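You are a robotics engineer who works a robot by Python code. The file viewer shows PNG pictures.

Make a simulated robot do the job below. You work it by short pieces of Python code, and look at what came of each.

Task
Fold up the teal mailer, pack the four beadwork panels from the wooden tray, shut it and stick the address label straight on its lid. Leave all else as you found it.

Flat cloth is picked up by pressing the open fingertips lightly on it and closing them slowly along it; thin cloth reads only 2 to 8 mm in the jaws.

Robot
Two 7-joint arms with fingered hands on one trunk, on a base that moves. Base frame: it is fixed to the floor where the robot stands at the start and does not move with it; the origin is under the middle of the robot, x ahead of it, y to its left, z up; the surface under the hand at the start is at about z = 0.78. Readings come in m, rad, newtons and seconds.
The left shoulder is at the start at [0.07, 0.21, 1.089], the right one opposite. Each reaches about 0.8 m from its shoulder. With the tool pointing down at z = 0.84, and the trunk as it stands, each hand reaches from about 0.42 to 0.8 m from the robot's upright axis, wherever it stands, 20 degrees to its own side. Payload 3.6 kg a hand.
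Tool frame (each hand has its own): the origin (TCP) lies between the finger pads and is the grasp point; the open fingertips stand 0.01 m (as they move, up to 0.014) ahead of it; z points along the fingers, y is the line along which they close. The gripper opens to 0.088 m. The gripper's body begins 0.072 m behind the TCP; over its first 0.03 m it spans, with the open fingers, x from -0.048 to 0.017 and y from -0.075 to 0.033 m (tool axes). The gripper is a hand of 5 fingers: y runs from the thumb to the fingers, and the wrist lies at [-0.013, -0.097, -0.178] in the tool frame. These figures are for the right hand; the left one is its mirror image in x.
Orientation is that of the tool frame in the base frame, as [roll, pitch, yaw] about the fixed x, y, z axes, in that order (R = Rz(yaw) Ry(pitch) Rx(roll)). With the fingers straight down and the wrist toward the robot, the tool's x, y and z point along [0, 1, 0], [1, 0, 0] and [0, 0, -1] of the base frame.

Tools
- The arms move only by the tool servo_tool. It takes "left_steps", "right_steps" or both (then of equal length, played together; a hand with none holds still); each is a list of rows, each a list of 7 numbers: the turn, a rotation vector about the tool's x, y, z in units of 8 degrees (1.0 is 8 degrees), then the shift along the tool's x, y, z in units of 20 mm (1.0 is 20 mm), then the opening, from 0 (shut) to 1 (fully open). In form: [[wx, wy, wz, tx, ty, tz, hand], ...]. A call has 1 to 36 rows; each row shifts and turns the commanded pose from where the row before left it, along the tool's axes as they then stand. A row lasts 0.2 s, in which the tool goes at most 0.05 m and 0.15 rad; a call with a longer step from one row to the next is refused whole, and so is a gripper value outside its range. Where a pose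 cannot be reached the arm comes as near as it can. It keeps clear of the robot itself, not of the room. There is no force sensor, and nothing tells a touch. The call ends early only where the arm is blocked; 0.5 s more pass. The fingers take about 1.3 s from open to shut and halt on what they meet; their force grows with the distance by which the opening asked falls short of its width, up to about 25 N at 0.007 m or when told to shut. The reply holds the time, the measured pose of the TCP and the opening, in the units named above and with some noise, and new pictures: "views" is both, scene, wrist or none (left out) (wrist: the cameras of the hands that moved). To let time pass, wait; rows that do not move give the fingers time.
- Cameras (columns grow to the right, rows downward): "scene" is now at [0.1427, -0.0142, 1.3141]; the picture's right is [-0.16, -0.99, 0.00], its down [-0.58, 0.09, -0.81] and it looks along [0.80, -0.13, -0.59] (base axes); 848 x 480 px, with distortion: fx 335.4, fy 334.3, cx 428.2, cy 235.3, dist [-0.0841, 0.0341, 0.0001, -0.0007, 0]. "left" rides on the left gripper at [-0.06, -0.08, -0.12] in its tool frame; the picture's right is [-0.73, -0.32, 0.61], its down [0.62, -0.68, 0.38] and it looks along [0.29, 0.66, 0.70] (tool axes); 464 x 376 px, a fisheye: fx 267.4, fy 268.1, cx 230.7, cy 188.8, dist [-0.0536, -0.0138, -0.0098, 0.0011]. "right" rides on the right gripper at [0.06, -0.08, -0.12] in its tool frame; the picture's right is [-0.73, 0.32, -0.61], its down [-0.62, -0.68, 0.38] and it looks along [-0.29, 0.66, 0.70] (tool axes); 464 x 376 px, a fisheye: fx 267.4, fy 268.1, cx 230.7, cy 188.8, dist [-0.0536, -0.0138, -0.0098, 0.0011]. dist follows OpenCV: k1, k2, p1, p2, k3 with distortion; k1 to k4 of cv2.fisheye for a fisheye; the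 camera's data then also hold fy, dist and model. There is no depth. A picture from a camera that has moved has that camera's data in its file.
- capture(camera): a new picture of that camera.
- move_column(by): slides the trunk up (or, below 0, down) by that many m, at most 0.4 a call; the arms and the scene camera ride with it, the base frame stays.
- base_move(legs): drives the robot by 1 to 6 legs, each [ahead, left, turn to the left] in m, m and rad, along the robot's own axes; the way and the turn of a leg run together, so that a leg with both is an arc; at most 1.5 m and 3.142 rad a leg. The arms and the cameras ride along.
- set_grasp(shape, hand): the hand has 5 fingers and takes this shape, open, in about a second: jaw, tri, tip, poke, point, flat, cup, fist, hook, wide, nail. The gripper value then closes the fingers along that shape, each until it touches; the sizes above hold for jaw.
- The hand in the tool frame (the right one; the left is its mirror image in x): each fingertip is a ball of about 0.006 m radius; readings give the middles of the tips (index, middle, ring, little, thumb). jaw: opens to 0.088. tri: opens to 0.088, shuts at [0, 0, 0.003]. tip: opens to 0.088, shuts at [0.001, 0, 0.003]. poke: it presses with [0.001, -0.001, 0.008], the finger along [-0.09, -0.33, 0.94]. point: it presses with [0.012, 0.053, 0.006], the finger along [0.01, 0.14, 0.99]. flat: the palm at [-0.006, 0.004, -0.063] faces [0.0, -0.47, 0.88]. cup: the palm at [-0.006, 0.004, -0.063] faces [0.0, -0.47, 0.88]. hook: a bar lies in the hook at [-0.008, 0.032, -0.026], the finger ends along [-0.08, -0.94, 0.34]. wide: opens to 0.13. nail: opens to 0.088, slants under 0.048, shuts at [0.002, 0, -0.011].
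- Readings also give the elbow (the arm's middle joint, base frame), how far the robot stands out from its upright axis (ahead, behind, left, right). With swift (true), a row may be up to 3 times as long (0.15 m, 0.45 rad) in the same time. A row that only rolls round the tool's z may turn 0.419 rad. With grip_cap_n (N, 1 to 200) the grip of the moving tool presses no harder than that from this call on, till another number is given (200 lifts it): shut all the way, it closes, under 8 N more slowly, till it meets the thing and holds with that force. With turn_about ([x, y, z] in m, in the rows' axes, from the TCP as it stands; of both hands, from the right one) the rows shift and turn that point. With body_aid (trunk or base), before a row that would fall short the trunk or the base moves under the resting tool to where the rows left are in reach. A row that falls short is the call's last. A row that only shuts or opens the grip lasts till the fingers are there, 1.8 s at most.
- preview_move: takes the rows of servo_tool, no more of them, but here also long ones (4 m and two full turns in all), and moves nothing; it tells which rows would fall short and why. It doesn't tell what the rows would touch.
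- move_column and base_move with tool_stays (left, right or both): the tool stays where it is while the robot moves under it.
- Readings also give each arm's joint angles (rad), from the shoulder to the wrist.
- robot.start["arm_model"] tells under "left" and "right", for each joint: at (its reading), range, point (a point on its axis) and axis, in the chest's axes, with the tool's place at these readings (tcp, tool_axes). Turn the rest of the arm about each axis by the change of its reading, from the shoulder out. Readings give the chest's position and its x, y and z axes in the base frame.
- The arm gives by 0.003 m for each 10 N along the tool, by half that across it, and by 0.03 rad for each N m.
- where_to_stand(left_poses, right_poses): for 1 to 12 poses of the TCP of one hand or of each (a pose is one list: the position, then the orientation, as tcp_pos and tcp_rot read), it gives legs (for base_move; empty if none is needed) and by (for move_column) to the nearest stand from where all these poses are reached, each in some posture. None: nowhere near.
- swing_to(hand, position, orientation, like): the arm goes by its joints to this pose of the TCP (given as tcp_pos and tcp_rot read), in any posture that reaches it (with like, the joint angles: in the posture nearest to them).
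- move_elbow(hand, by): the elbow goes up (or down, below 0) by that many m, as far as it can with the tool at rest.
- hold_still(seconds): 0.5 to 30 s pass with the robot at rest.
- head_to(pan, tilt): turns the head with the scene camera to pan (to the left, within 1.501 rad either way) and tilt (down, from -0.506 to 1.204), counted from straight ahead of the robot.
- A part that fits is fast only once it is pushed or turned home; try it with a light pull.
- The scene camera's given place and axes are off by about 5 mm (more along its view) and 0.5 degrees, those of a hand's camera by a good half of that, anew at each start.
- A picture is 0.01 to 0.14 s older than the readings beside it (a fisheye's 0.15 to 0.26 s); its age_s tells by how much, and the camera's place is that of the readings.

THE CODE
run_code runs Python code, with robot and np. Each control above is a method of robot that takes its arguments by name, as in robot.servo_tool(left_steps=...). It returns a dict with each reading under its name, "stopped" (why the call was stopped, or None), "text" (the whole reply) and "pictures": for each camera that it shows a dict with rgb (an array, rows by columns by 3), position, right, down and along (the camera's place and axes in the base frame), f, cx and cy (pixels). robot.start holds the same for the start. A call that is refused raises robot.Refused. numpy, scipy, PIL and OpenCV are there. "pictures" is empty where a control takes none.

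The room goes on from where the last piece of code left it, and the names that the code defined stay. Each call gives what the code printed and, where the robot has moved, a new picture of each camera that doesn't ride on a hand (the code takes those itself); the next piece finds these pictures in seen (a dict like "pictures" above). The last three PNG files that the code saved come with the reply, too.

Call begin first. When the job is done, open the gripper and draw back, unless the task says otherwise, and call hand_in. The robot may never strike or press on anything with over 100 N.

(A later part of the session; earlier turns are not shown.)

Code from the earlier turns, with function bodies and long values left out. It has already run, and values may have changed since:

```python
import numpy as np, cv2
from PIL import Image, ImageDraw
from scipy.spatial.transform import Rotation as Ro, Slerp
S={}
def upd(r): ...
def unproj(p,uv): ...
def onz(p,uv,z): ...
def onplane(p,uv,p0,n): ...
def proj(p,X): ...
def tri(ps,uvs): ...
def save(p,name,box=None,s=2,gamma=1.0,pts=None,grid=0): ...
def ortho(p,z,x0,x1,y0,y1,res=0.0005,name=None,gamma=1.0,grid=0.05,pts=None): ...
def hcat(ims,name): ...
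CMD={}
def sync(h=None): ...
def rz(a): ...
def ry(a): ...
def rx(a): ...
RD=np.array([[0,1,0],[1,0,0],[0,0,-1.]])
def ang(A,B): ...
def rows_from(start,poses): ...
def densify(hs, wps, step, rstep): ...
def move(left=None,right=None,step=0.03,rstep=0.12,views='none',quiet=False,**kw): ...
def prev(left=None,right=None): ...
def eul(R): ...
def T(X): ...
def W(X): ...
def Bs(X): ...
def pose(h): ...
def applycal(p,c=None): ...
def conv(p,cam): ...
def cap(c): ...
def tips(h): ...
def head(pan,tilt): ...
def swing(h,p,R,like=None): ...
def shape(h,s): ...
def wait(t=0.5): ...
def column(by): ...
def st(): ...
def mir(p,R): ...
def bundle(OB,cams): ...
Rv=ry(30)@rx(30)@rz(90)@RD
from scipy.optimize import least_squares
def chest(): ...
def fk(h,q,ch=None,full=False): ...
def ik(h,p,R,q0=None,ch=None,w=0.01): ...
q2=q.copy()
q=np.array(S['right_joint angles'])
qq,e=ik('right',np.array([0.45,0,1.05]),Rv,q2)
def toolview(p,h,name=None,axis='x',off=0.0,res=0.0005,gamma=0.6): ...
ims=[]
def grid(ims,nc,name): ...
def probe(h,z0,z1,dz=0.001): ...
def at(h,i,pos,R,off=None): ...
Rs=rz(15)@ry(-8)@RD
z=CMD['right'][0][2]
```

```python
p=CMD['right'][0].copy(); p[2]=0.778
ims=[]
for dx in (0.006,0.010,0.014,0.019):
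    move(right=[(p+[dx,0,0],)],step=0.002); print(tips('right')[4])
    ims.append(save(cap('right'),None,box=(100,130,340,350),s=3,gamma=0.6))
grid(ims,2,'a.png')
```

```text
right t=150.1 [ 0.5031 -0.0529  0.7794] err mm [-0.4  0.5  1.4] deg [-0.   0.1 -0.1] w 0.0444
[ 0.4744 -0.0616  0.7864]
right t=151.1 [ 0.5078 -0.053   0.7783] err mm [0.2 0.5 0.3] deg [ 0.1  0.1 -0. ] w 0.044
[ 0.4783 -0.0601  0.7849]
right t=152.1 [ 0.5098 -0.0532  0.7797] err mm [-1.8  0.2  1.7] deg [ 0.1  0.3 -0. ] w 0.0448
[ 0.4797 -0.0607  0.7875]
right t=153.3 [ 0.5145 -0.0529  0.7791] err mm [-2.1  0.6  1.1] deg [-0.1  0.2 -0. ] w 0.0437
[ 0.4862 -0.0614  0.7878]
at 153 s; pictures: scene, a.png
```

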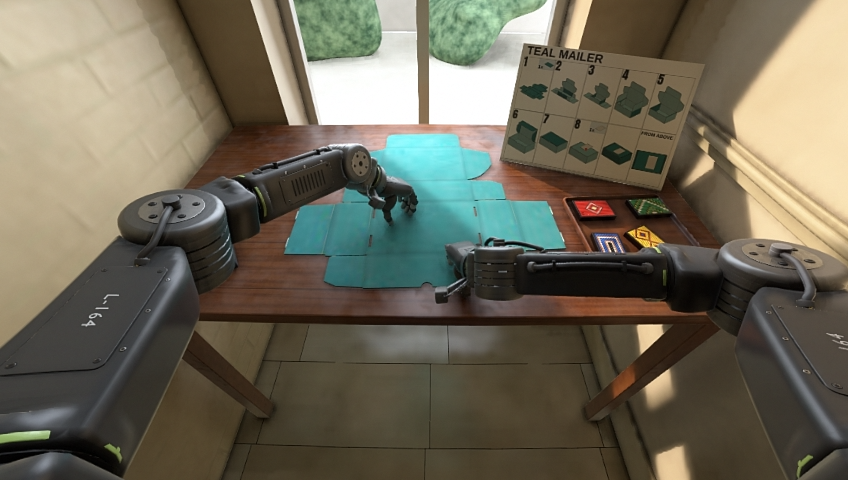

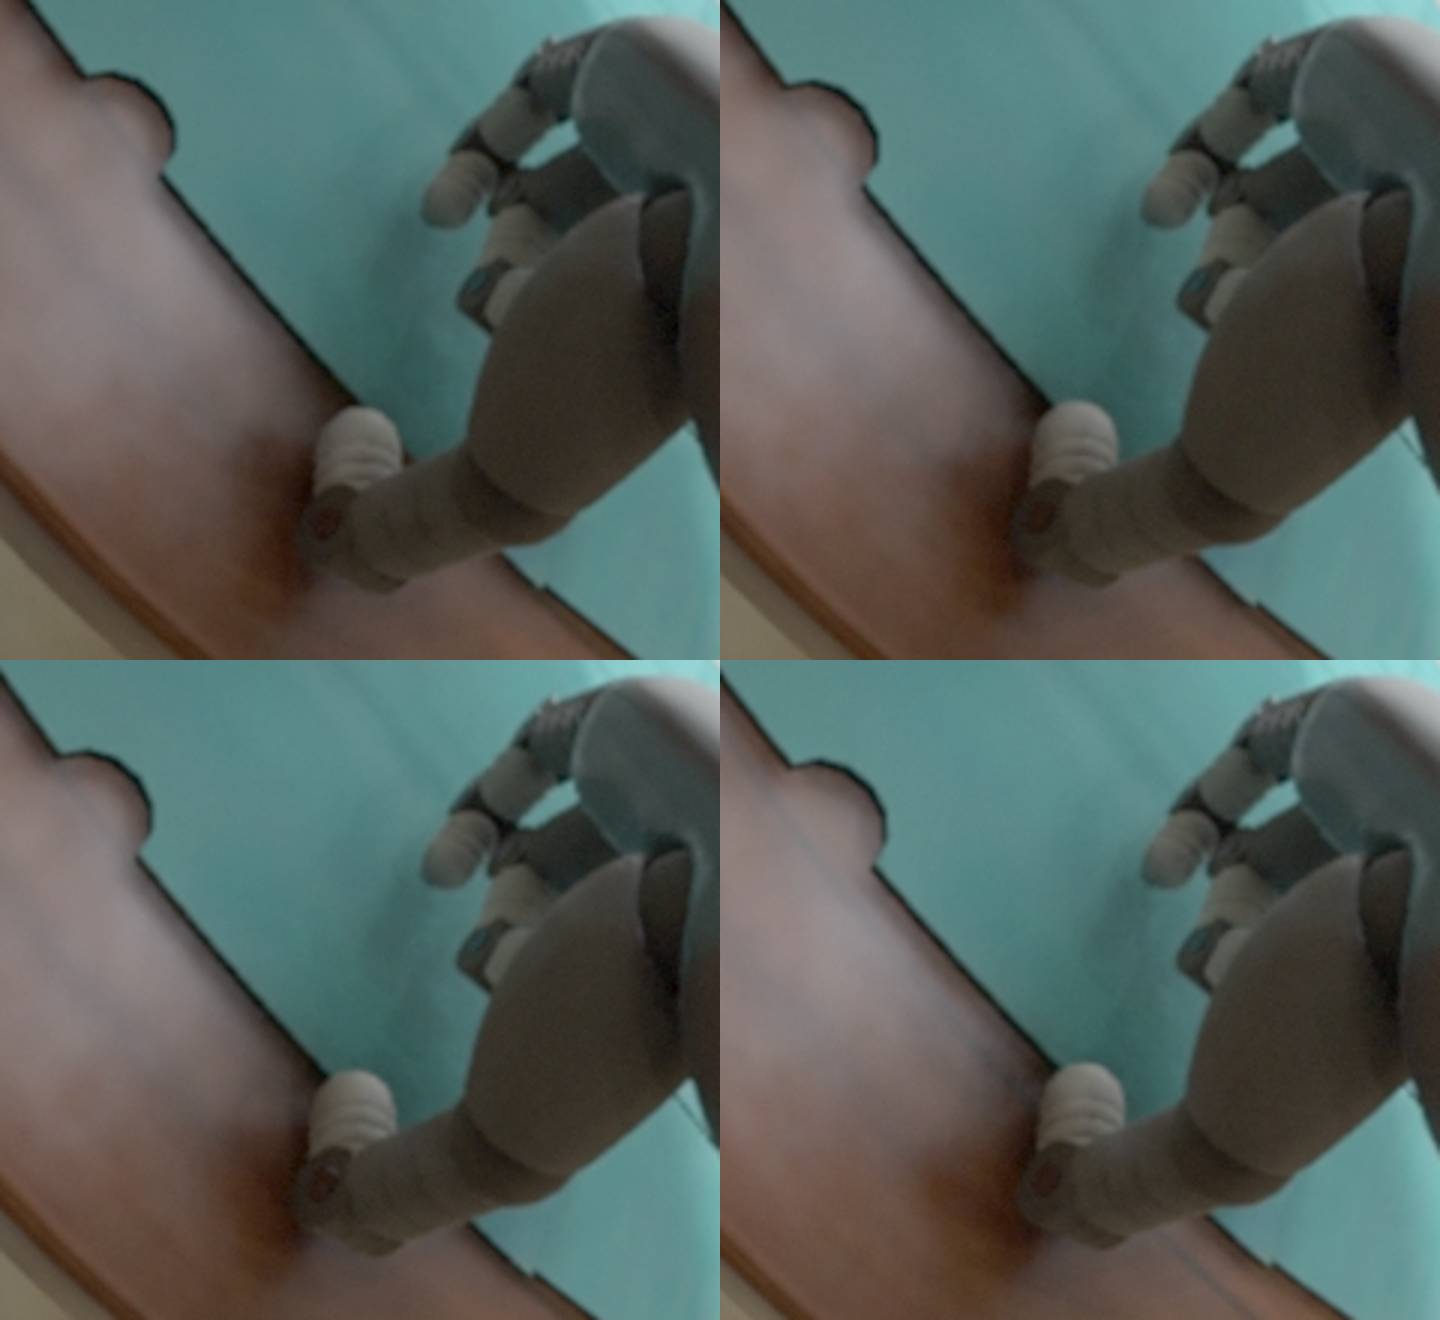

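```python
p=CMD['right'][0].copy()
ims=[]
for dx,dz in ((0.001,0.004),(0.003,0.008),(0.005,0.013),(0.008,0.02)):
    move(right=[(p+[dx,0,dz],)],step=0.002); print(tips('right')[4])
    ims.append(save(cap('right'),None,box=(60,100,340,350),s=3,gamma=0.6))
grid(ims,2,'a.png')
```

```text
right t=154.5 [ 0.5172 -0.0535  0.7811] err mm [-0.4 -0.1 -0.9] deg [-0.1  0.1 -0.1] w 0.044
[ 0.4886 -0.0606  0.7884]
right t=155.7 [ 0.52   -0.0527  0.7857] err mm [ 0.4  0.7 -0.3] deg [-0.1 -0.  -0.1] w 0.044
[ 0.4919 -0.0604  0.7938]
right t=156.7 [ 0.5227 -0.0535  0.7924] err mm [ 1.2 -0.1  1.4] deg [ 0.1  0.  -0.1] w 0.044
[ 0.4936 -0.0605  0.8002]
right t=158.0 [ 0.5258 -0.0539  0.7982] err mm [ 1.2 -0.5  0.2] deg [-0.1 -0.  -0.1] w 0.044
[ 0.4966 -0.0608  0.806 ]
at 158 s; pictures: scene, a.png
```

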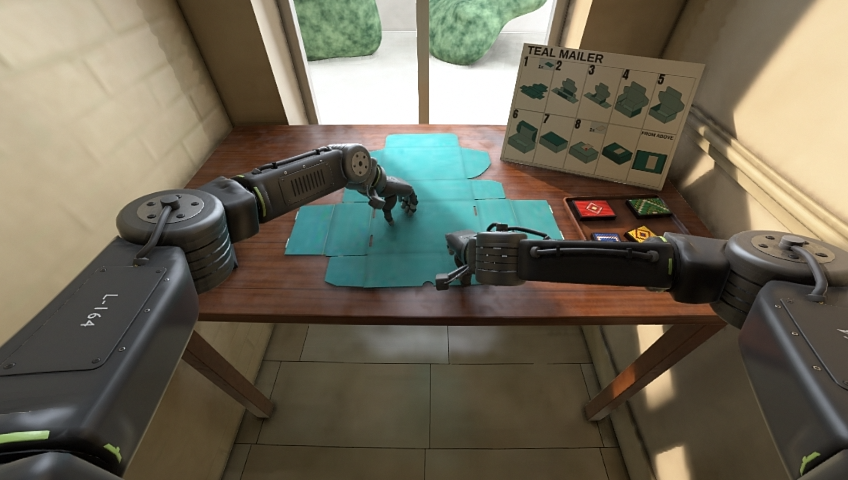

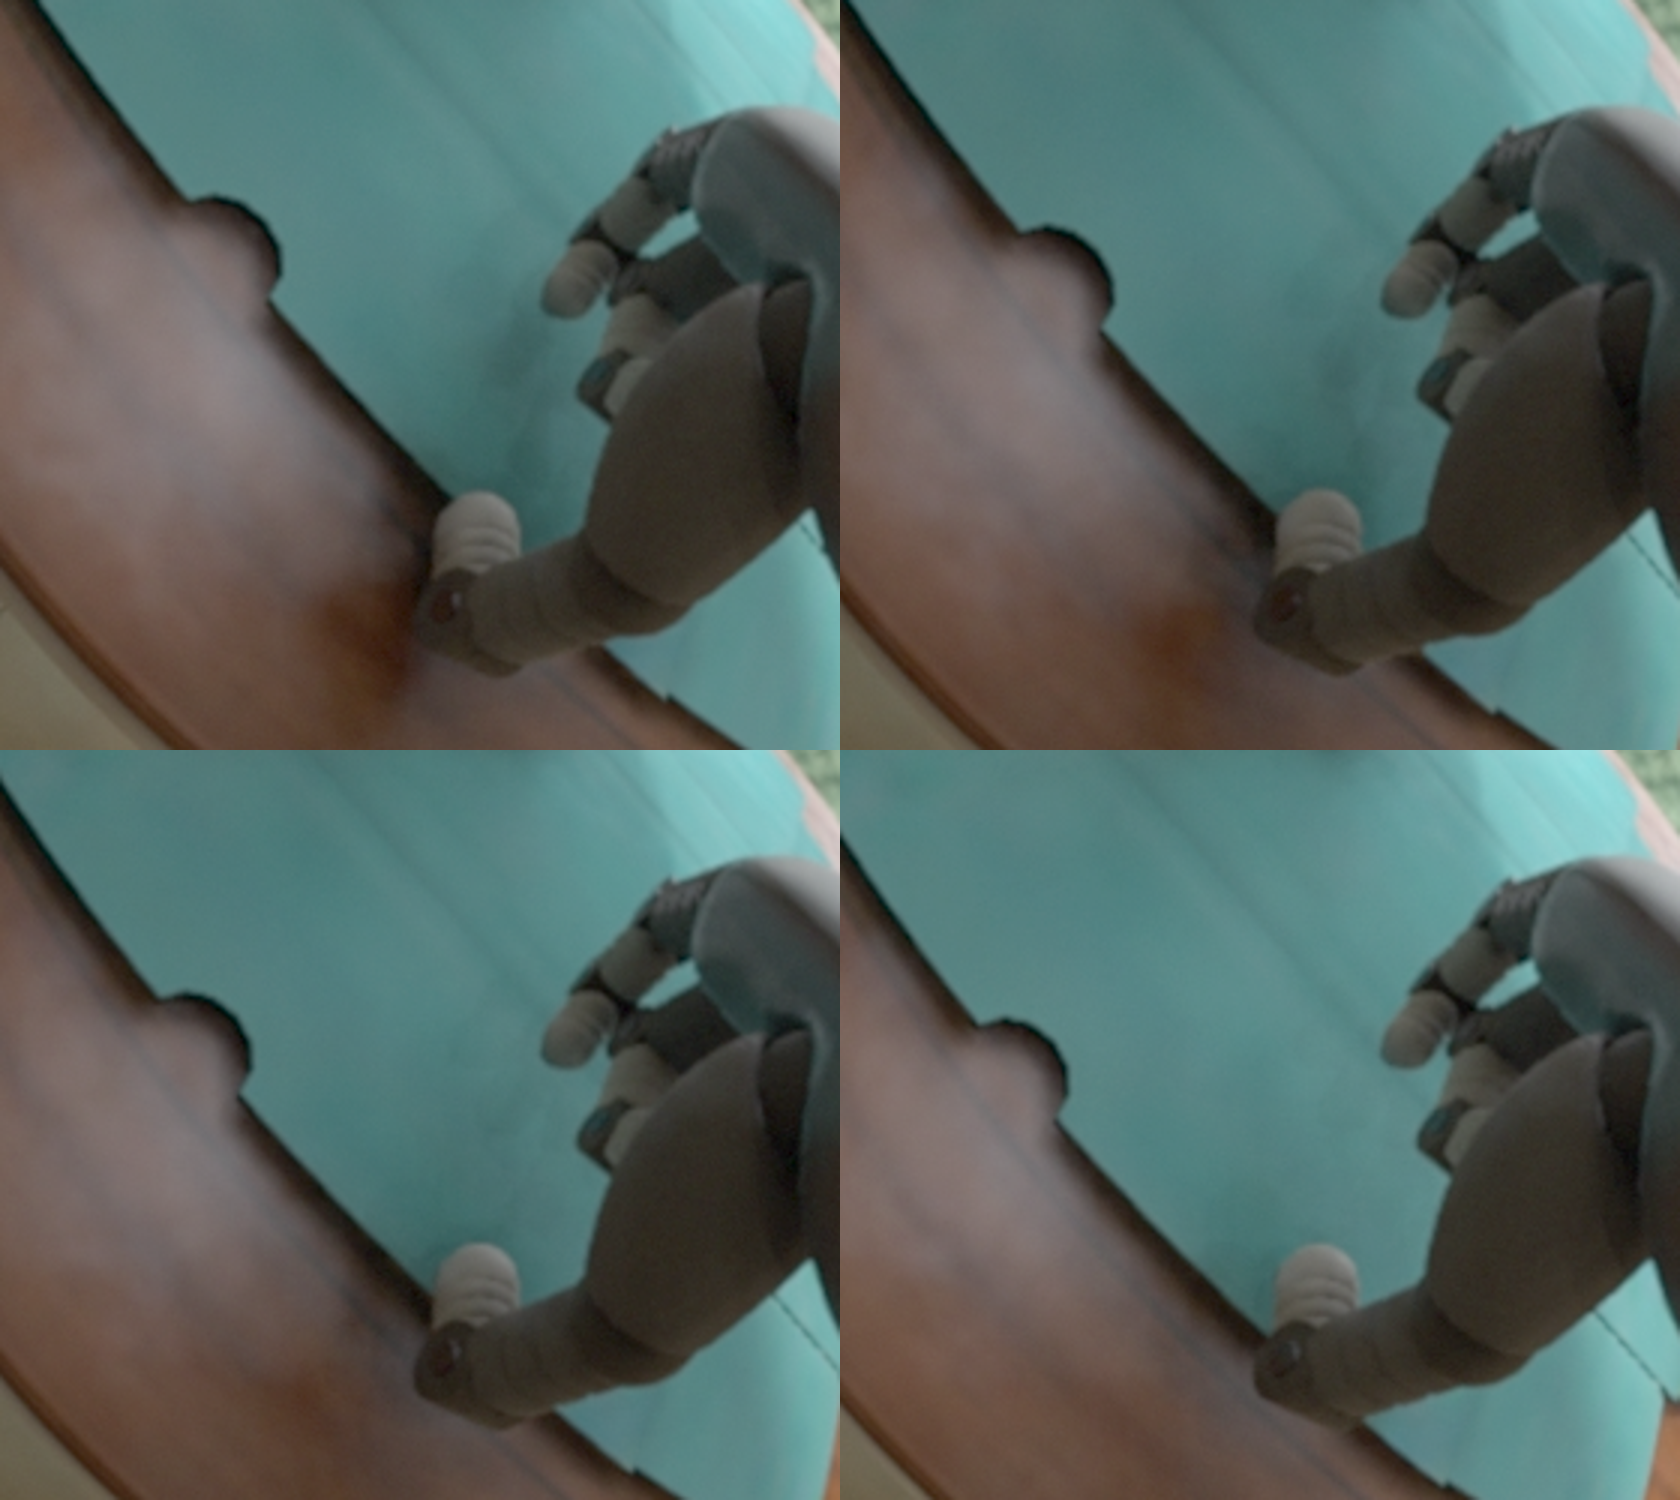

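```python
lib5 = r'''
ZT=0.780; ZB=0.783
HX,HY=0.0815,0.122
def _m(P): return [(x,-y) for x,y in P]
PAN={}
def _add(n,par,poly,hp,out): PAN[n]=dict(par=par,poly=np.array([(x,y,0) for x,y in poly]),hp=np.array([*hp,0.]),out=np.array([*out,0.]))
_add('base',None,[(-HX,-HY),(-HX,HY),(HX,HY),(HX,-HY)],(0,0),(1,0))
_add('F','base',[(-HX,-.121),(-.1655,-.121),(-.1655,-.011),(-.155,0),(-.1655,.011),(-.1655,.121),(-HX,.121)],(-HX,0),(-1,0))
_add('B','base',[(HX,-.121),(.1635,-.121),(.1635,.121),(HX,.121)],(HX,0),(1,0))
_add('lid','B',[(.1635,-.112),(.3225,-.112),(.3225,.112),(.1635,.112)],(.1635,0),(1,0))
_add('tuck','lid',[(.3225,-.107),(.385,-.107),(.396,-.102),(.401,-.09),(.401,.09),(.396,.102),(.385,.107),(.3225,.107)],(.3225,0),(1,0))
for s,n in((1,'L'),(-1,'R')):
    f=(lambda P:P) if s==1 else _m
    _add('eF'+n,'F',f([(-.0845,.121),(-.0845,.197),(-.147,.197),(-.160,.173),(-.163,.121)]),(0,s*.121),(0,s))
    _add('eB'+n,'B',f([(.0845,.121),(.0845,.197),(.146,.197),(.159,.173),(.161,.121)]),(0,s*.121),(0,s))
    _add('o'+n,'base',f([(-HX,HY),(-HX,.2065),(HX,.2065),(HX,HY)]),(0,s*HY),(0,s))
    _add('s'+n,'o'+n,f([(-.077,.2065),(-.077,.212),(.077,.212),(.077,.2065)]),(0,s*.2065),(0,s))
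    _add('i'+n,'s'+n,f([(-.076,.212),(-.076,.294),(.076,.294),(.076,.212)]),(0,s*.212),(0,s))
    _add('d'+n,'lid',f([(.165,.112),(.168,.128),(.180,.147),(.203,.169),(.232,.185),(.290,.185),(.316,.112)]),(0,s*.112),(0,s))
BOX=dict(x=0.6493,y=0.0026,yaw=-0.93); ANG={n:0.0 for n in PAN}
def ptf(n,box=None,A=None):
    box=BOX if box is None else box; A=ANG if A is None else {**ANG,**A}
    P=PAN[n]
    if P['par'] is None: return rz(box['yaw']),np.array([box['x'],box['y'],ZB])
    R,t=ptf(P['par'],box,A); ax=np.cross(P['out'],[0,0,1.])
    Rh=Ro.from_rotvec(ax*np.radians(A[n])).as_matrix()
    return R@Rh, t+R@(P['hp']-Rh@P['hp'])
def pp(n,xy,h=0.0,box=None,A=None):
    R,t=ptf(n,box,A); return R@np.array([xy[0],xy[1],h])+t
def bx(x,y,z=0.0): return pp('base',(x,y),z)
def tobox(X):
    R,t=ptf('base'); return (np.array(X)-t)@R
def wire(p,name=None,box=None,s=2,gamma=0.8,only=None,A=None,grid=0,pts=None):
    im=save(p,None,box=box,s=s,gamma=gamma,grid=grid,pts=pts); d=ImageDraw.Draw(im); b=(0,0) if box is None else box
    for n,P in PAN.items():
        if only and n not in only: continue
        R,t=ptf(n,None,A); V=P['poly']@R.T+t
        for i in range(len(V)):
            L=np.linspace(V[i],V[(i+1)%len(V)],max(2,int(np.linalg.norm(V[i]-V[(i+1)%len(V)])/0.004)))
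            L=L[(L-p['position'])@p['along']>0.01]
            if len(L)==0: continue
            for u,v in (proj(p,L)+.5-np.array(b[:2]))*s: d.ellipse([u-.7,v-.7,u+.7,v+.7],fill=(255,60,60))
    if name: im.save(name)
    return im
def fit(obs,free,upd_=True):
    # obs: list of (picture, panel, flat xy, pixel uv)
    def un(x):
        b=dict(BOX);A=dict(ANG)
        for k,v in zip(free,x): (b if k in b else A)[k]=v
        return b,A
    def f(x):
        b,A=un(x); return np.concatenate([proj(p,pp(n,xy,0,b,A))[0]-np.array(uv) for p,n,xy,uv in obs])
    x0=[BOX[k] if k in BOX else ANG[k] for k in free]
    s=least_squares(f,x0,x_scale=[0.001 if k in'xy' else 1 for k in free])
    print({k:round(float(v),4 if k in'xy' else 1) for k,v in zip(free,s.x)},'res',np.round(s.fun,1))
    if upd_: b,A=un(s.x); BOX.update(b); ANG.update(A)
def tealmap(p):
    a=p['rgb'].astype(np.float32); return cv2.GaussianBlur((a[...,1]+a[...,2])/2-a[...,0],(0,0),0.7)/(a.sum(2)/3+15)
'''
open('lib5.py','w').write(lib5); exec(lib5)
move(right=[(CMD['right'][0]+[-0.03,0,0.02],),([0.46,-0.22,0.9],)],left=[(CMD['left'][0]+[0,0,0.03],),([0.62,0.2,0.9],None,1.0)])
Q=cap('scene'); wire(Q,'a.png',box=(275,125,585,305),s=6,grid=20)
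```

```text
left t=160.3 [0.6173 0.1996 0.9027] err mm [-2.7 -0.4  2.7] deg [ 0.  -0.1 -0. ] w 0.08
right t=160.3 [ 0.4601 -0.2192  0.9031] err mm [0.1 0.8 3.1] deg [-0.   0.   0.1] w 0.044
at 160 s; pictures: scene, a.png
```

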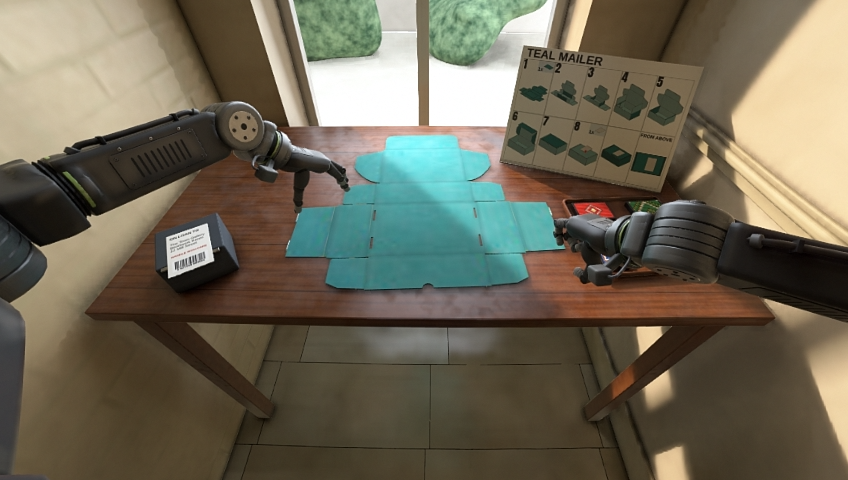

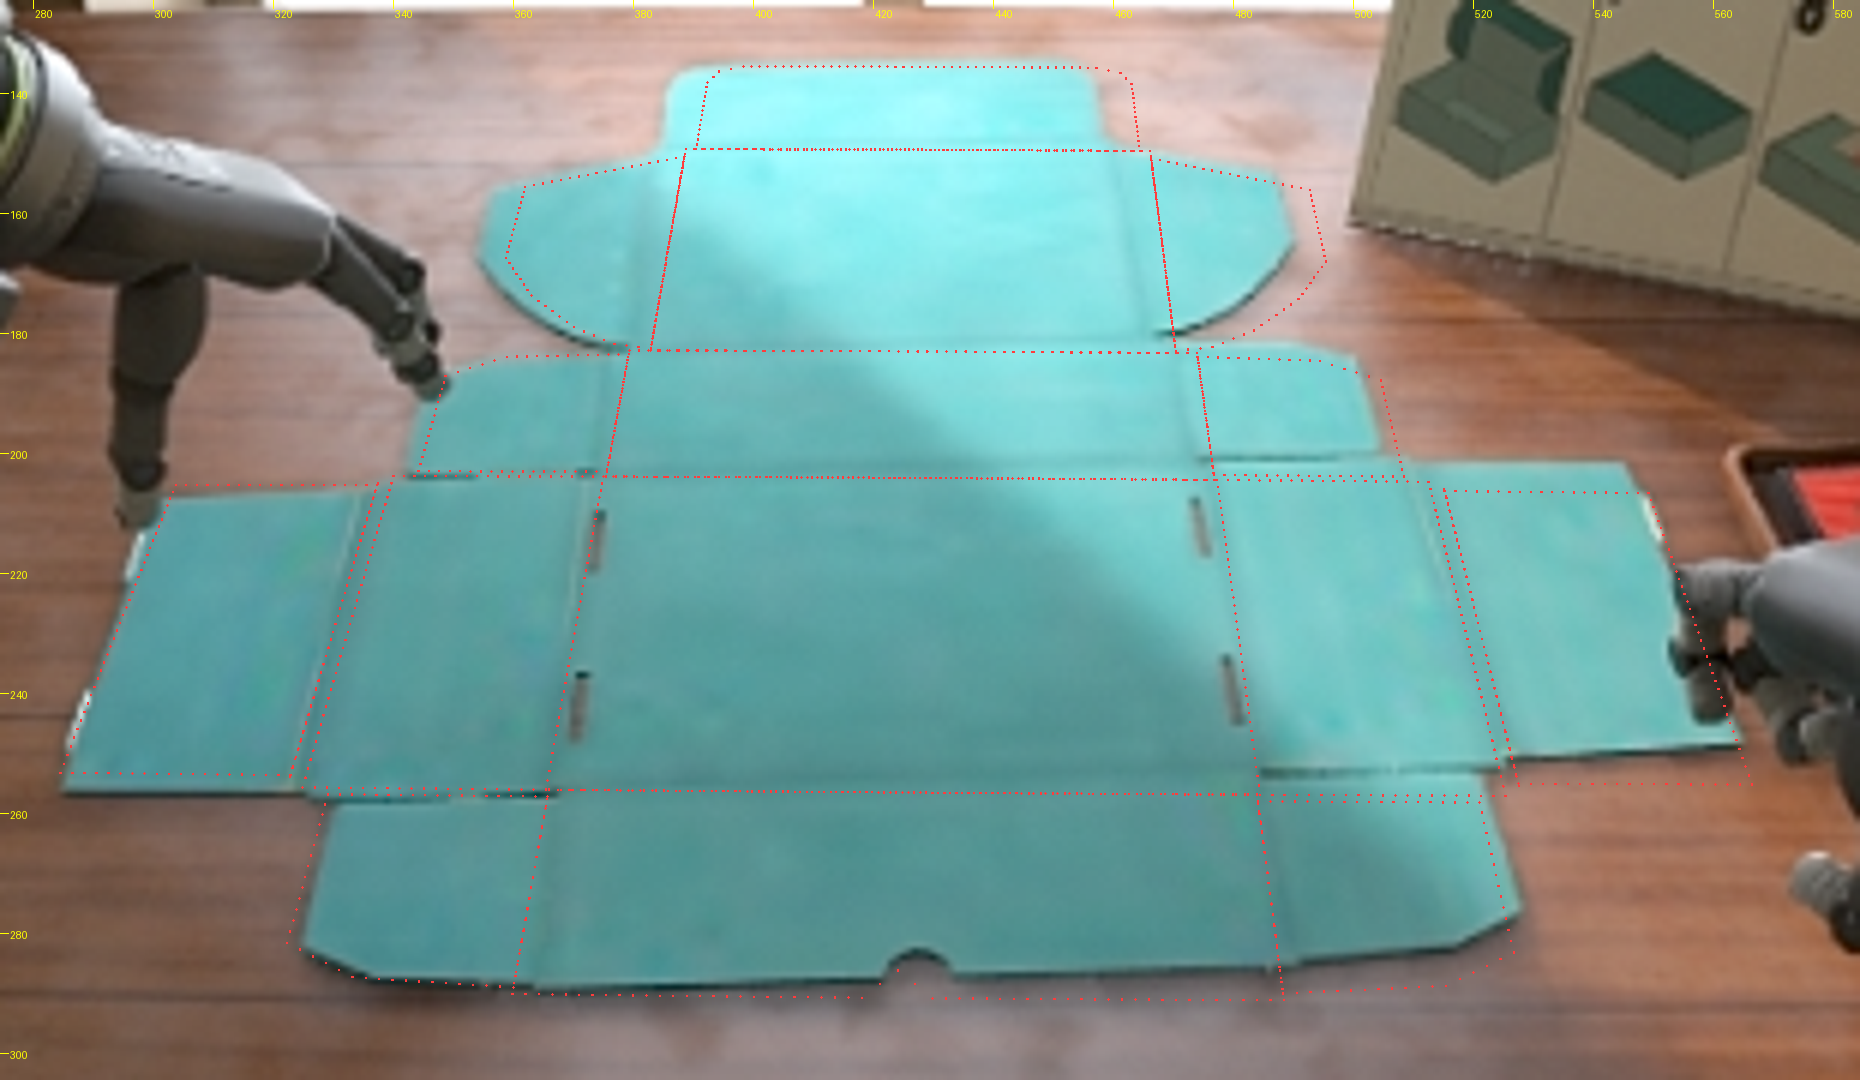

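```python
def px(u,v,box,s): return (u/s+box[0]-.5,v/s+box[1]-.5)
bb=(275,125)
SL={'LB':(.0432,.117),'LF':(-.0432,.117),'RB':(.0432,-.117),'RF':(-.0432,-.117)}
fit([(Q,'base',SL['LB'],px(597,541,bb,6)),(Q,'base',SL['LF'],px(579,708,bb,6)),(Q,'base',SL['RB'],px(1201,527,bb,6)),(Q,'base',SL['RF'],px(1233,690,bb,6)),(Q,'iL',(-.076,.294),px(63,792,bb,6)),(Q,'iR',(-.076,-.294),px(1742,742,bb,6))],['x','y','yaw'])
move(right=[([0.44,-0.1,0.82],rz(10)@ry(-20)@RD)])
Rr=cap('right'); hcat([wire(Rr,None,s=2.5,gamma=0.6),wire(cap('scene'),None,box=(310,230,440,300),s=6)],'a.png')
```

```text
{'x': 0.6548, 'y': 0.0036, 'yaw': 1.8} res [-0.1  0.2 -0.2 -0.1  0.2 -0.1  0.2 -0.2 -0.3 -0.1  0.2  0. ]
right t=163.9 [ 0.4413 -0.1007  0.8229] err mm [ 1.3 -0.7  2.9] deg [-0.  -0.1 -0. ] w 0.044
at 164 s; pictures: scene, a.png
```

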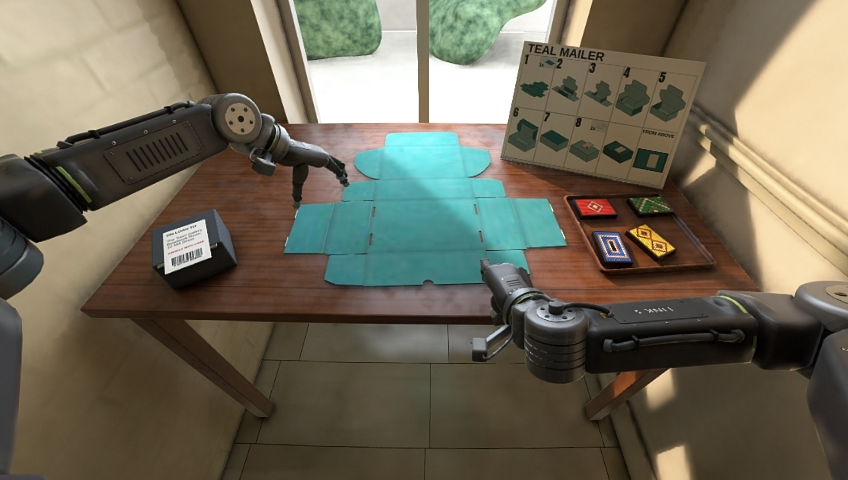

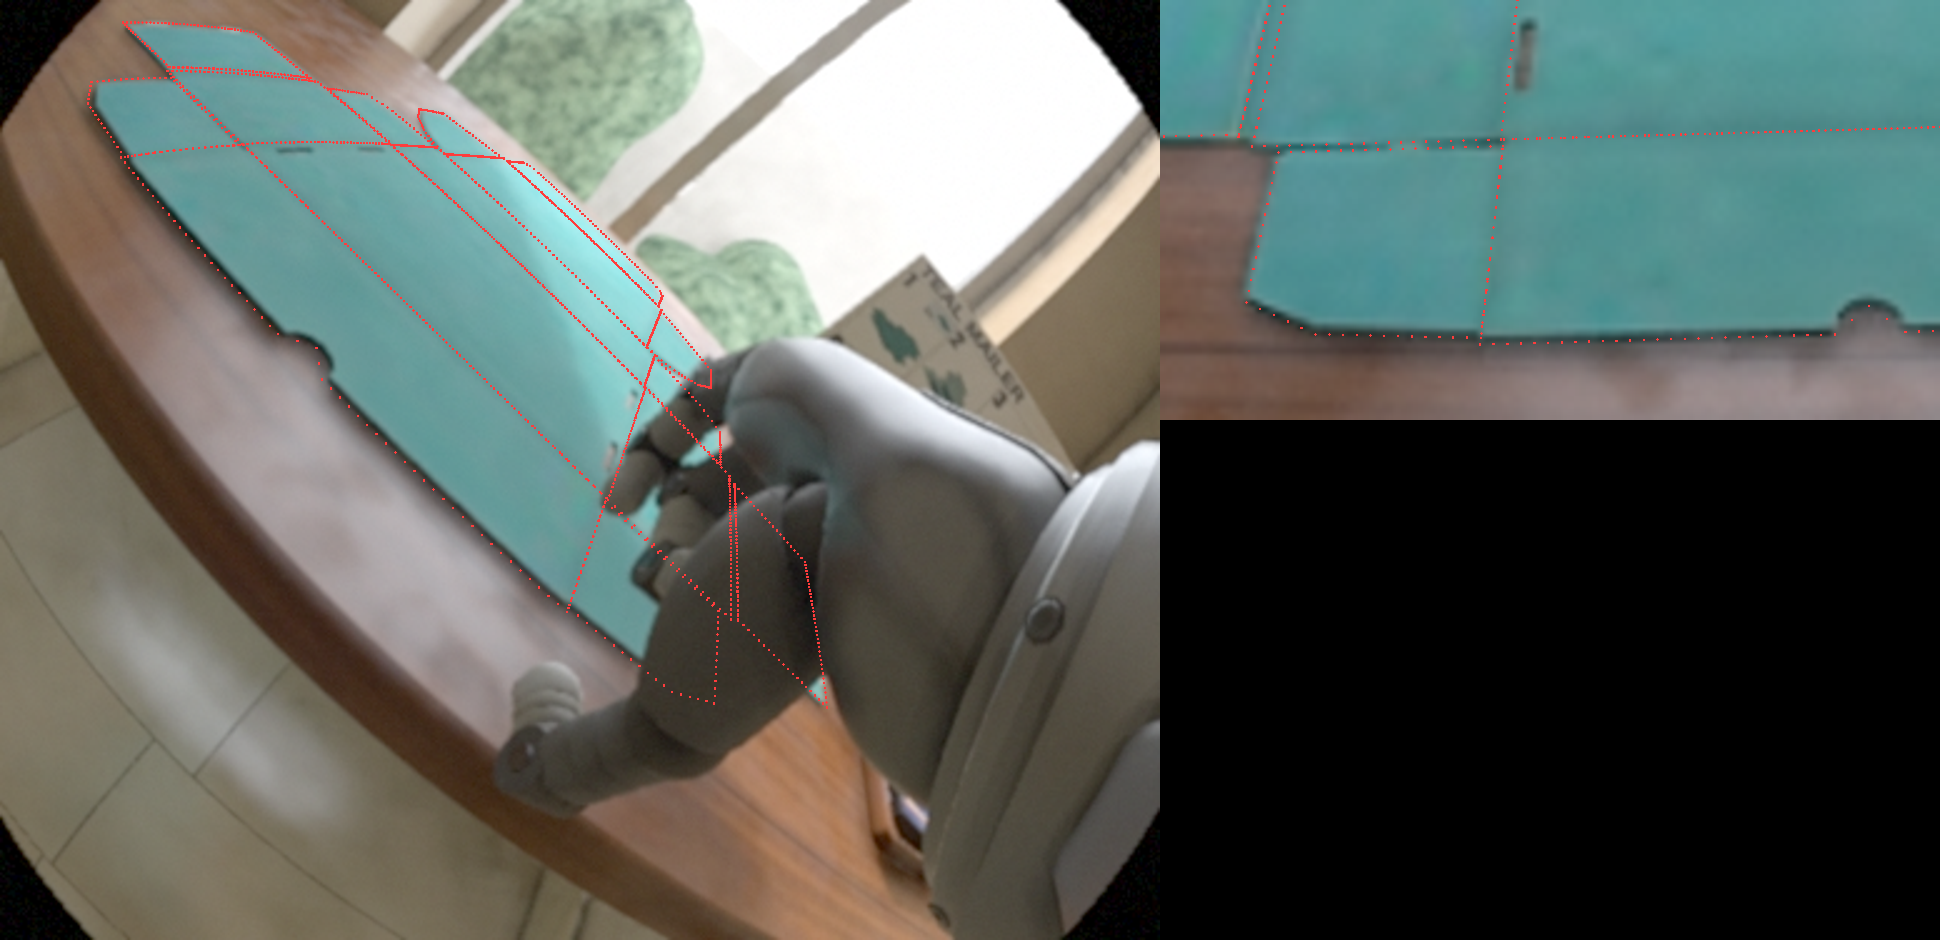

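```python
move(left=[([0.675,0.01,0.83],rz(-65)@RD,0.9),([0.675,0.01,0.797],)]); move(left=[([0.675,0.01,0.787],)],step=0.003)
Rs=rz(10)@ry(-6)@RD
e=bx(-.1655,-0.04); print(e)
T0=np.array([e[0]-0.012,e[1],0.7865])
move(right=[(at('right',4,T0+[0,0,0.02],Rs),Rs),(at('right',4,T0,Rs),Rs)],step=0.01)
p=CMD['right'][0].copy(); ims=[]
for dx,dz in ((0.008,0),(0.011,0.002),(0.013,0.007),(0.017,0.014)):
    move(right=[(p+[dx,0,dz],)],step=0.002); print(tips('right')[4])
    ims.append(save(cap('right'),None,box=(60,100,340,350),s=3,gamma=0.6))
grid(ims,2,'a.png')
```

```text
left t=169.6 [0.6722 0.0112 0.7999] err mm [-2.8  1.2  2.9] deg [ 0.1 -0.1 -0.2] w 0.0758
left t=170.7 [0.6748 0.0097 0.7929] err mm [-0.2 -0.3  5.9] deg [-0.  -0.  -0.1] w 0.076
[ 0.4907 -0.0416  0.783 ]
right t=173.5 [ 0.5083 -0.0369  0.7776] err mm [ 0.3  0.3 -0.1] deg [-0.   0.1 -0.1] w 0.044
right t=174.7 [ 0.5186 -0.0364  0.7786] err mm [2.6 0.8 0.9] deg [-0.   0.1 -0.1] w 0.044
[ 0.4892 -0.0407  0.7875]
right t=175.5 [ 0.5184 -0.0371  0.7804] err mm [-0.6  0.2  0.7] deg [-0.1  0.1 -0.2] w 0.0446
[ 0.4892 -0.0406  0.7885]
right t=176.6 [ 0.5226 -0.0375  0.7837] err mm [ 1.6 -0.3 -1. ] deg [-0.1  0.1 -0.2] w 0.0437
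[ 0.4925 -0.0426  0.791 ]
right t=178.2 [ 0.5267 -0.0371  0.7898] err mm [ 1.7  0.1 -1.9] deg [-0.2 -0.1 -0.2] w 0.0442
[ 0.4977 -0.042   0.7986]
at 178 s; pictures: scene, a.png
```

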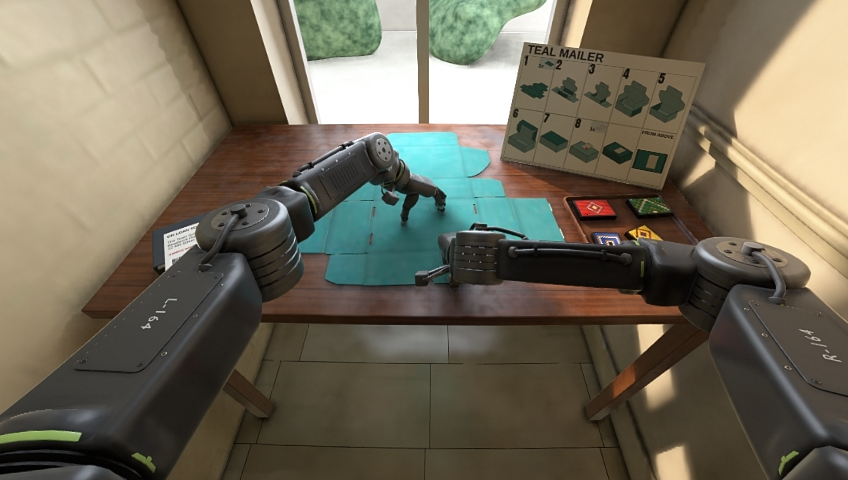

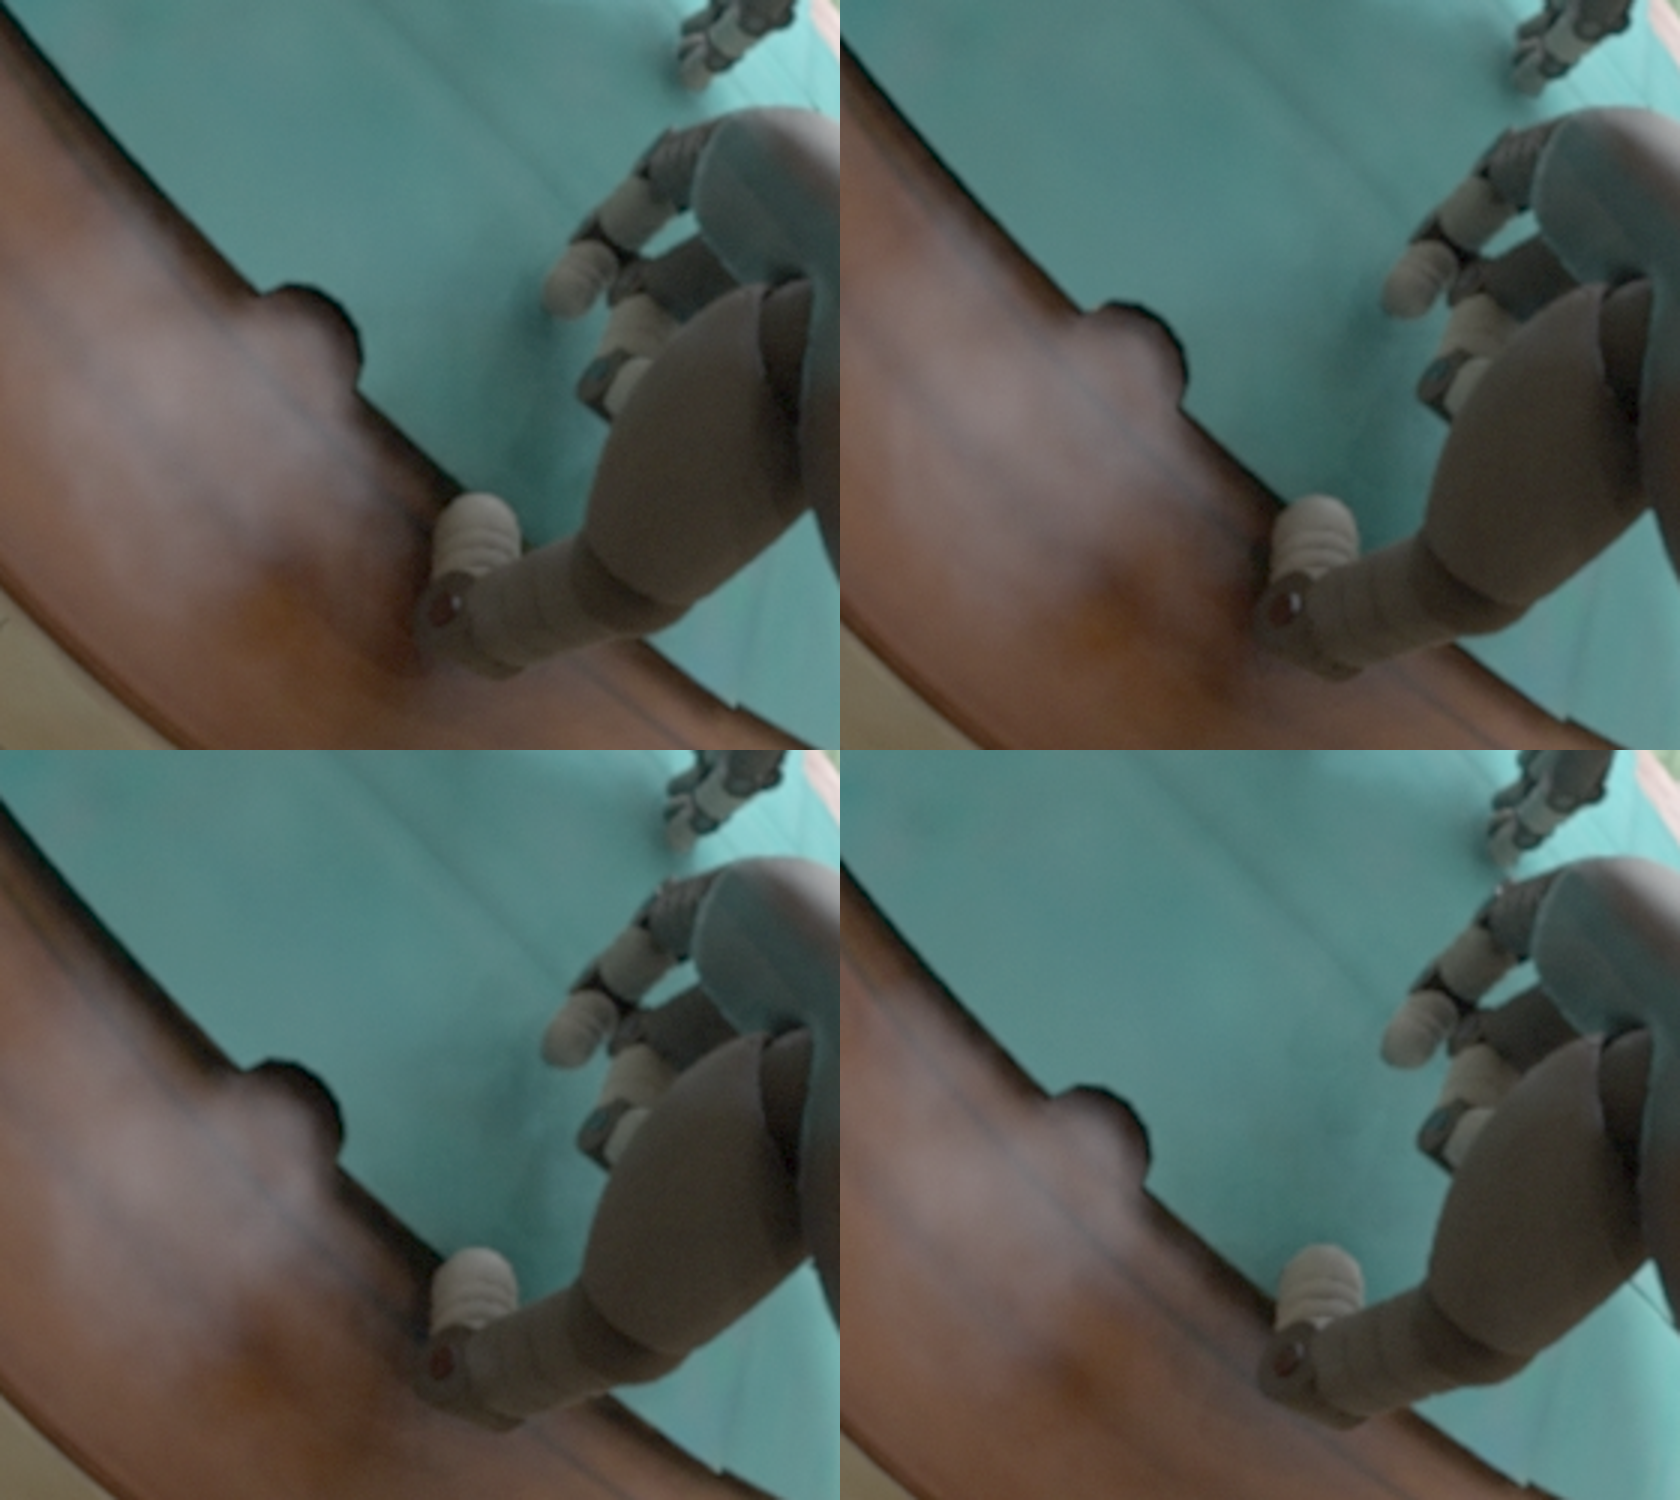

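```python
move(right=[(CMD['right'][0]+[-0.02,0,0.03],),([0.5,-0.25,0.9],rz(20)@RD)],left=[(CMD['left'][0]+[0,0,0.03],),([0.66,0.15,0.9],)])
r=upd(robot.base_move(legs=[[-0.09,0,0]])); sync(); print(S['robot x, y, heading'],chest()[0])
Q=cap('scene')
def autoflat(p,pans=None):
    # fit x,y,yaw to outline of teal region
    T=tealmap(p); free=['x','y','yaw']
    segs=[]
    for n,i,j in [('iL',0,1),('iR',0,1),('iL',2,3),('iR',2,3),('iL',1,2),('iR',1,2),('eBL',1,2),('eBR',1,2),('dL',4,5),('dR',4,5),('tuck',0,1),('tuck',6,7),('tuck',3,4),('eFL',1,2),('eFR',1,2)]:
        if pans and n not in pans: continue
        P=PAN[n]['poly'];c=P.mean(0)
        for s in np.linspace(.15,.85,6):
            q=P[i]+(P[j]-P[i])*s; d=P[j]-P[i]; nn=np.array([d[1],-d[0],0])/np.linalg.norm(d)
            if nn@(q-c)<0: nn=-nn
            segs.append((n,q,nn))
    from scipy.ndimage import map_coordinates
    for rng in (0.02,0.008,0.005):
        M=[]
        for n,q,nn in segs:
            R,t=ptf(n); ss=np.linspace(-rng,rng,41); X=(q+ss[:,None]*nn)@R.T+t; uv=proj(p,X)
            v=map_coordinates(T,[uv[:,1],uv[:,0]],order=1)
            if v[0]<0.25 or v[-1]>0.0: continue
            k=np.argmax(v<(v[0]+v[-1])/2); M.append((n,q,nn,X[k]-(R@nn)*rng/40))
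        def f(x):
            b=dict(zip(free,x)); r=[]
            for n,q,nn,X in M:
                R,t=ptf(n,b); r.append(((X-t)@R-q)@nn*1000)
            return np.array(r)
        s=least_squares(f,[BOX[k] for k in free],loss='soft_l1',x_scale=[.001,.001,1]); BOX.update(zip(free,map(float,s.x)))
    print(BOX,len(M),np.std(s.fun))
ANG['F']=2; autoflat(Q)
wire(Q,'a.png',box=(275,100,585,300),s=5,grid=20)
print(onz(Q,[[300,275],[550,275]],0.78))
```

```text
left t=181.5 [0.658  0.1507 0.9035] err mm [-2.   0.7  3.5] deg [ 0.   0.1 -0.1] w 0.0765
right t=181.5 [ 0.499  -0.2503  0.9   ] err mm [-1.  -0.3  0. ] deg [0.3 0.  0. ] w 0.0442
[-0.0675, -0.0563, -0.296] [-0.0905 -0.0025  1.0896]
{'x': 0.6560398381928545, 'y': 0.004193354132946052, 'yaw': 2.0067892597574817} 78 0.5919992670237282
[[ 0.4294  0.2503  0.78  ]
 [ 0.4269 -0.2397  0.78  ]]
at 183 s; pictures: scene, a.png
```

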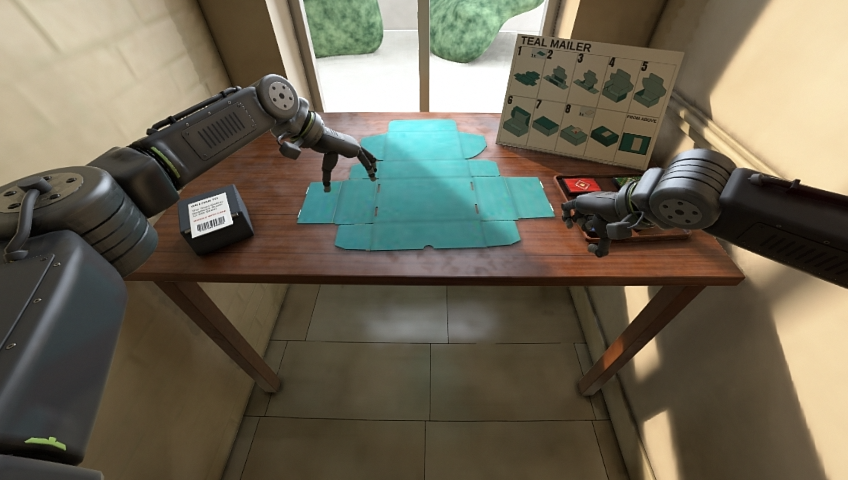

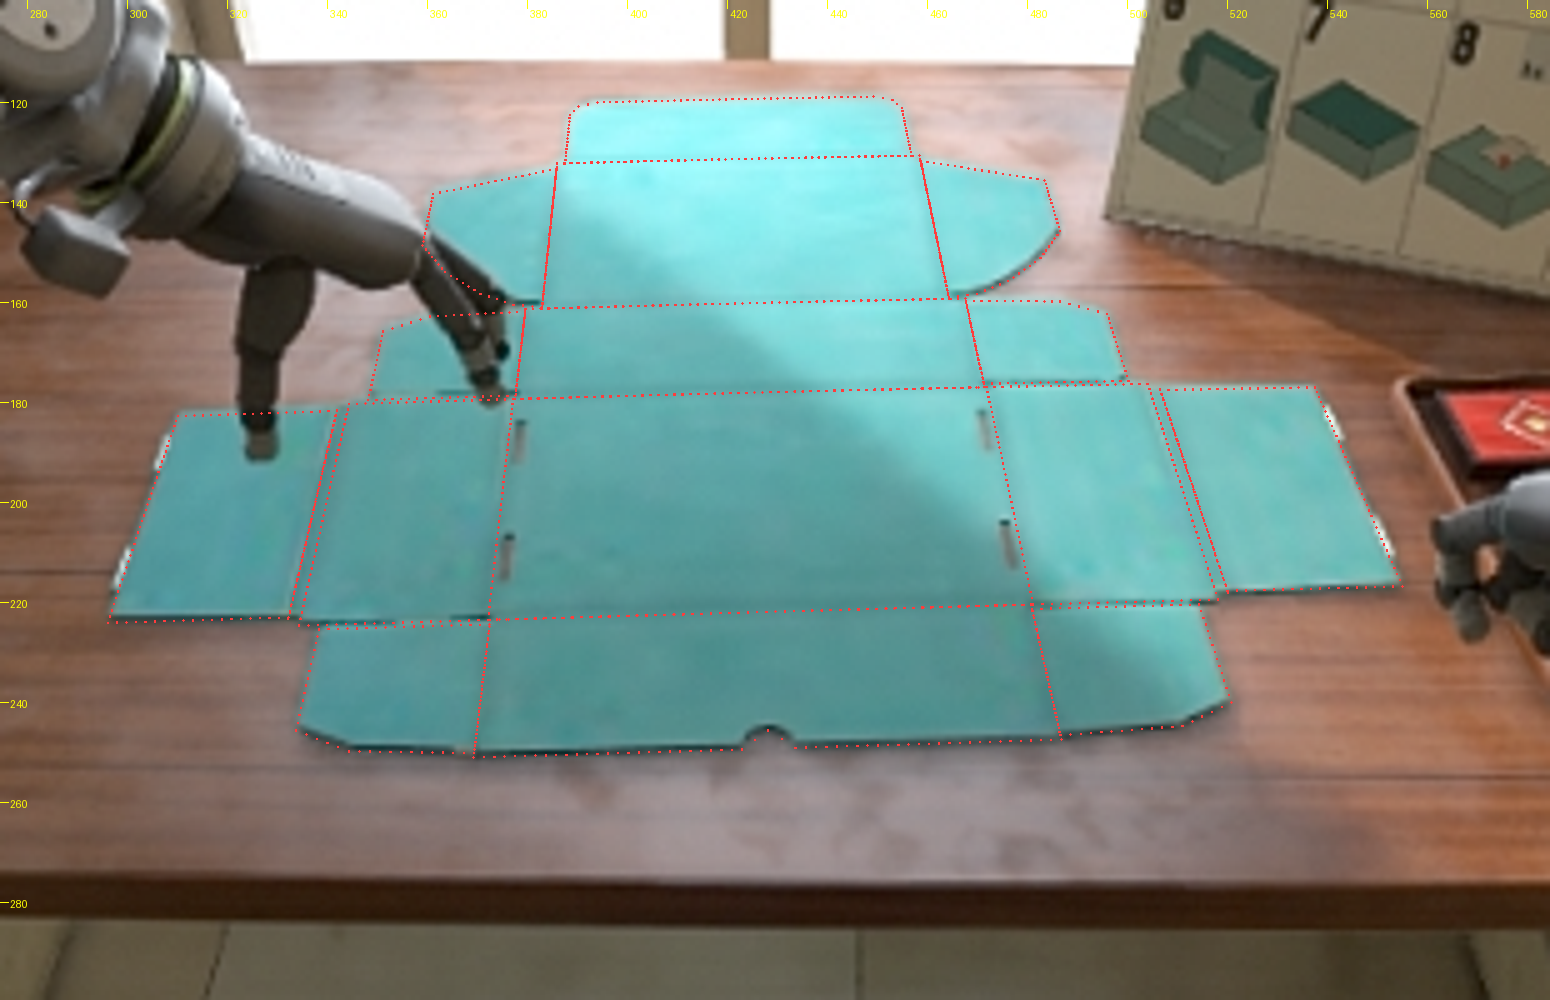

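```python
move(left=[([0.68,0.03,0.83],rz(-55)@RD,0.7),([0.68,0.03,0.799],)]); move(left=[([0.68,0.03,0.788],)],step=0.003)
print(tips('left'))
move(left=[([0.57,0.03,0.788],rz(-57)@RD)],step=0.008)
Q=cap('scene'); BOX['x']-=0.11; BOX['yaw']=0; autoflat(Q)
wire(Q,'a.png',box=(250,120,610,330),s=5,grid=20); st()
```

```text
!! None | ['left hand out of reach, approached as far as the arm can: row 4 (row 4: the arm is stretched; short by 0.023 m and 0.017 rad)', "left joints allow a turn about the tool's z of: [0.0, 0.0]"]
left t=184.5 [0.6176 0.1013 0.87  ] err mm [-62.4  71.3  71. ] deg [-0.  -0.1 -6. ] w 0.0687
!! None | ['left hand out of reach, approached as far as the arm can: row 2 (row 2: the arm is stretched; short by 0.004 m and 0.0 rad)', "left joints allow a turn about the tool's z of: [0.0, 0.0]"]
left t=185.5 [0.6164 0.0987 0.8683] err mm [-54.6  58.6  68.6] deg [ 0.   0.  -0.1] w 0.0613
[[0.6291 0.0651 0.8646]
 [0.6422 0.0719 0.8656]
 [0.6538 0.0776 0.8671]
 [0.6665 0.0829 0.8792]
 [0.5996 0.1289 0.8653]]
left t=189.1 [0.5699 0.0297 0.7919] err mm [-0.1 -0.3  3.9] deg [-0.4 -0.2  0.6] w 0.0613
{'x': 0.5357993887211163, 'y': 0.0030799141411080263, 'yaw': -1.4580505200997729} 8 0.2967621183555207
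left [0.5699 0.0297 0.7919] q [1.403, 0.271, -1.677, 0.88, 1.861, -0.756, -0.525] elb [0.2781 0.2623 1.0345] w 0.0613
right [ 0.4099 -0.2494  0.8997] q [1.538, 1.229, -1.566, 2.073, 1.204, -0.99, 0.597] elb [ 0.103  -0.4922  1.0875] w 0.0442
at 189 s; pictures: scene, a.png
```

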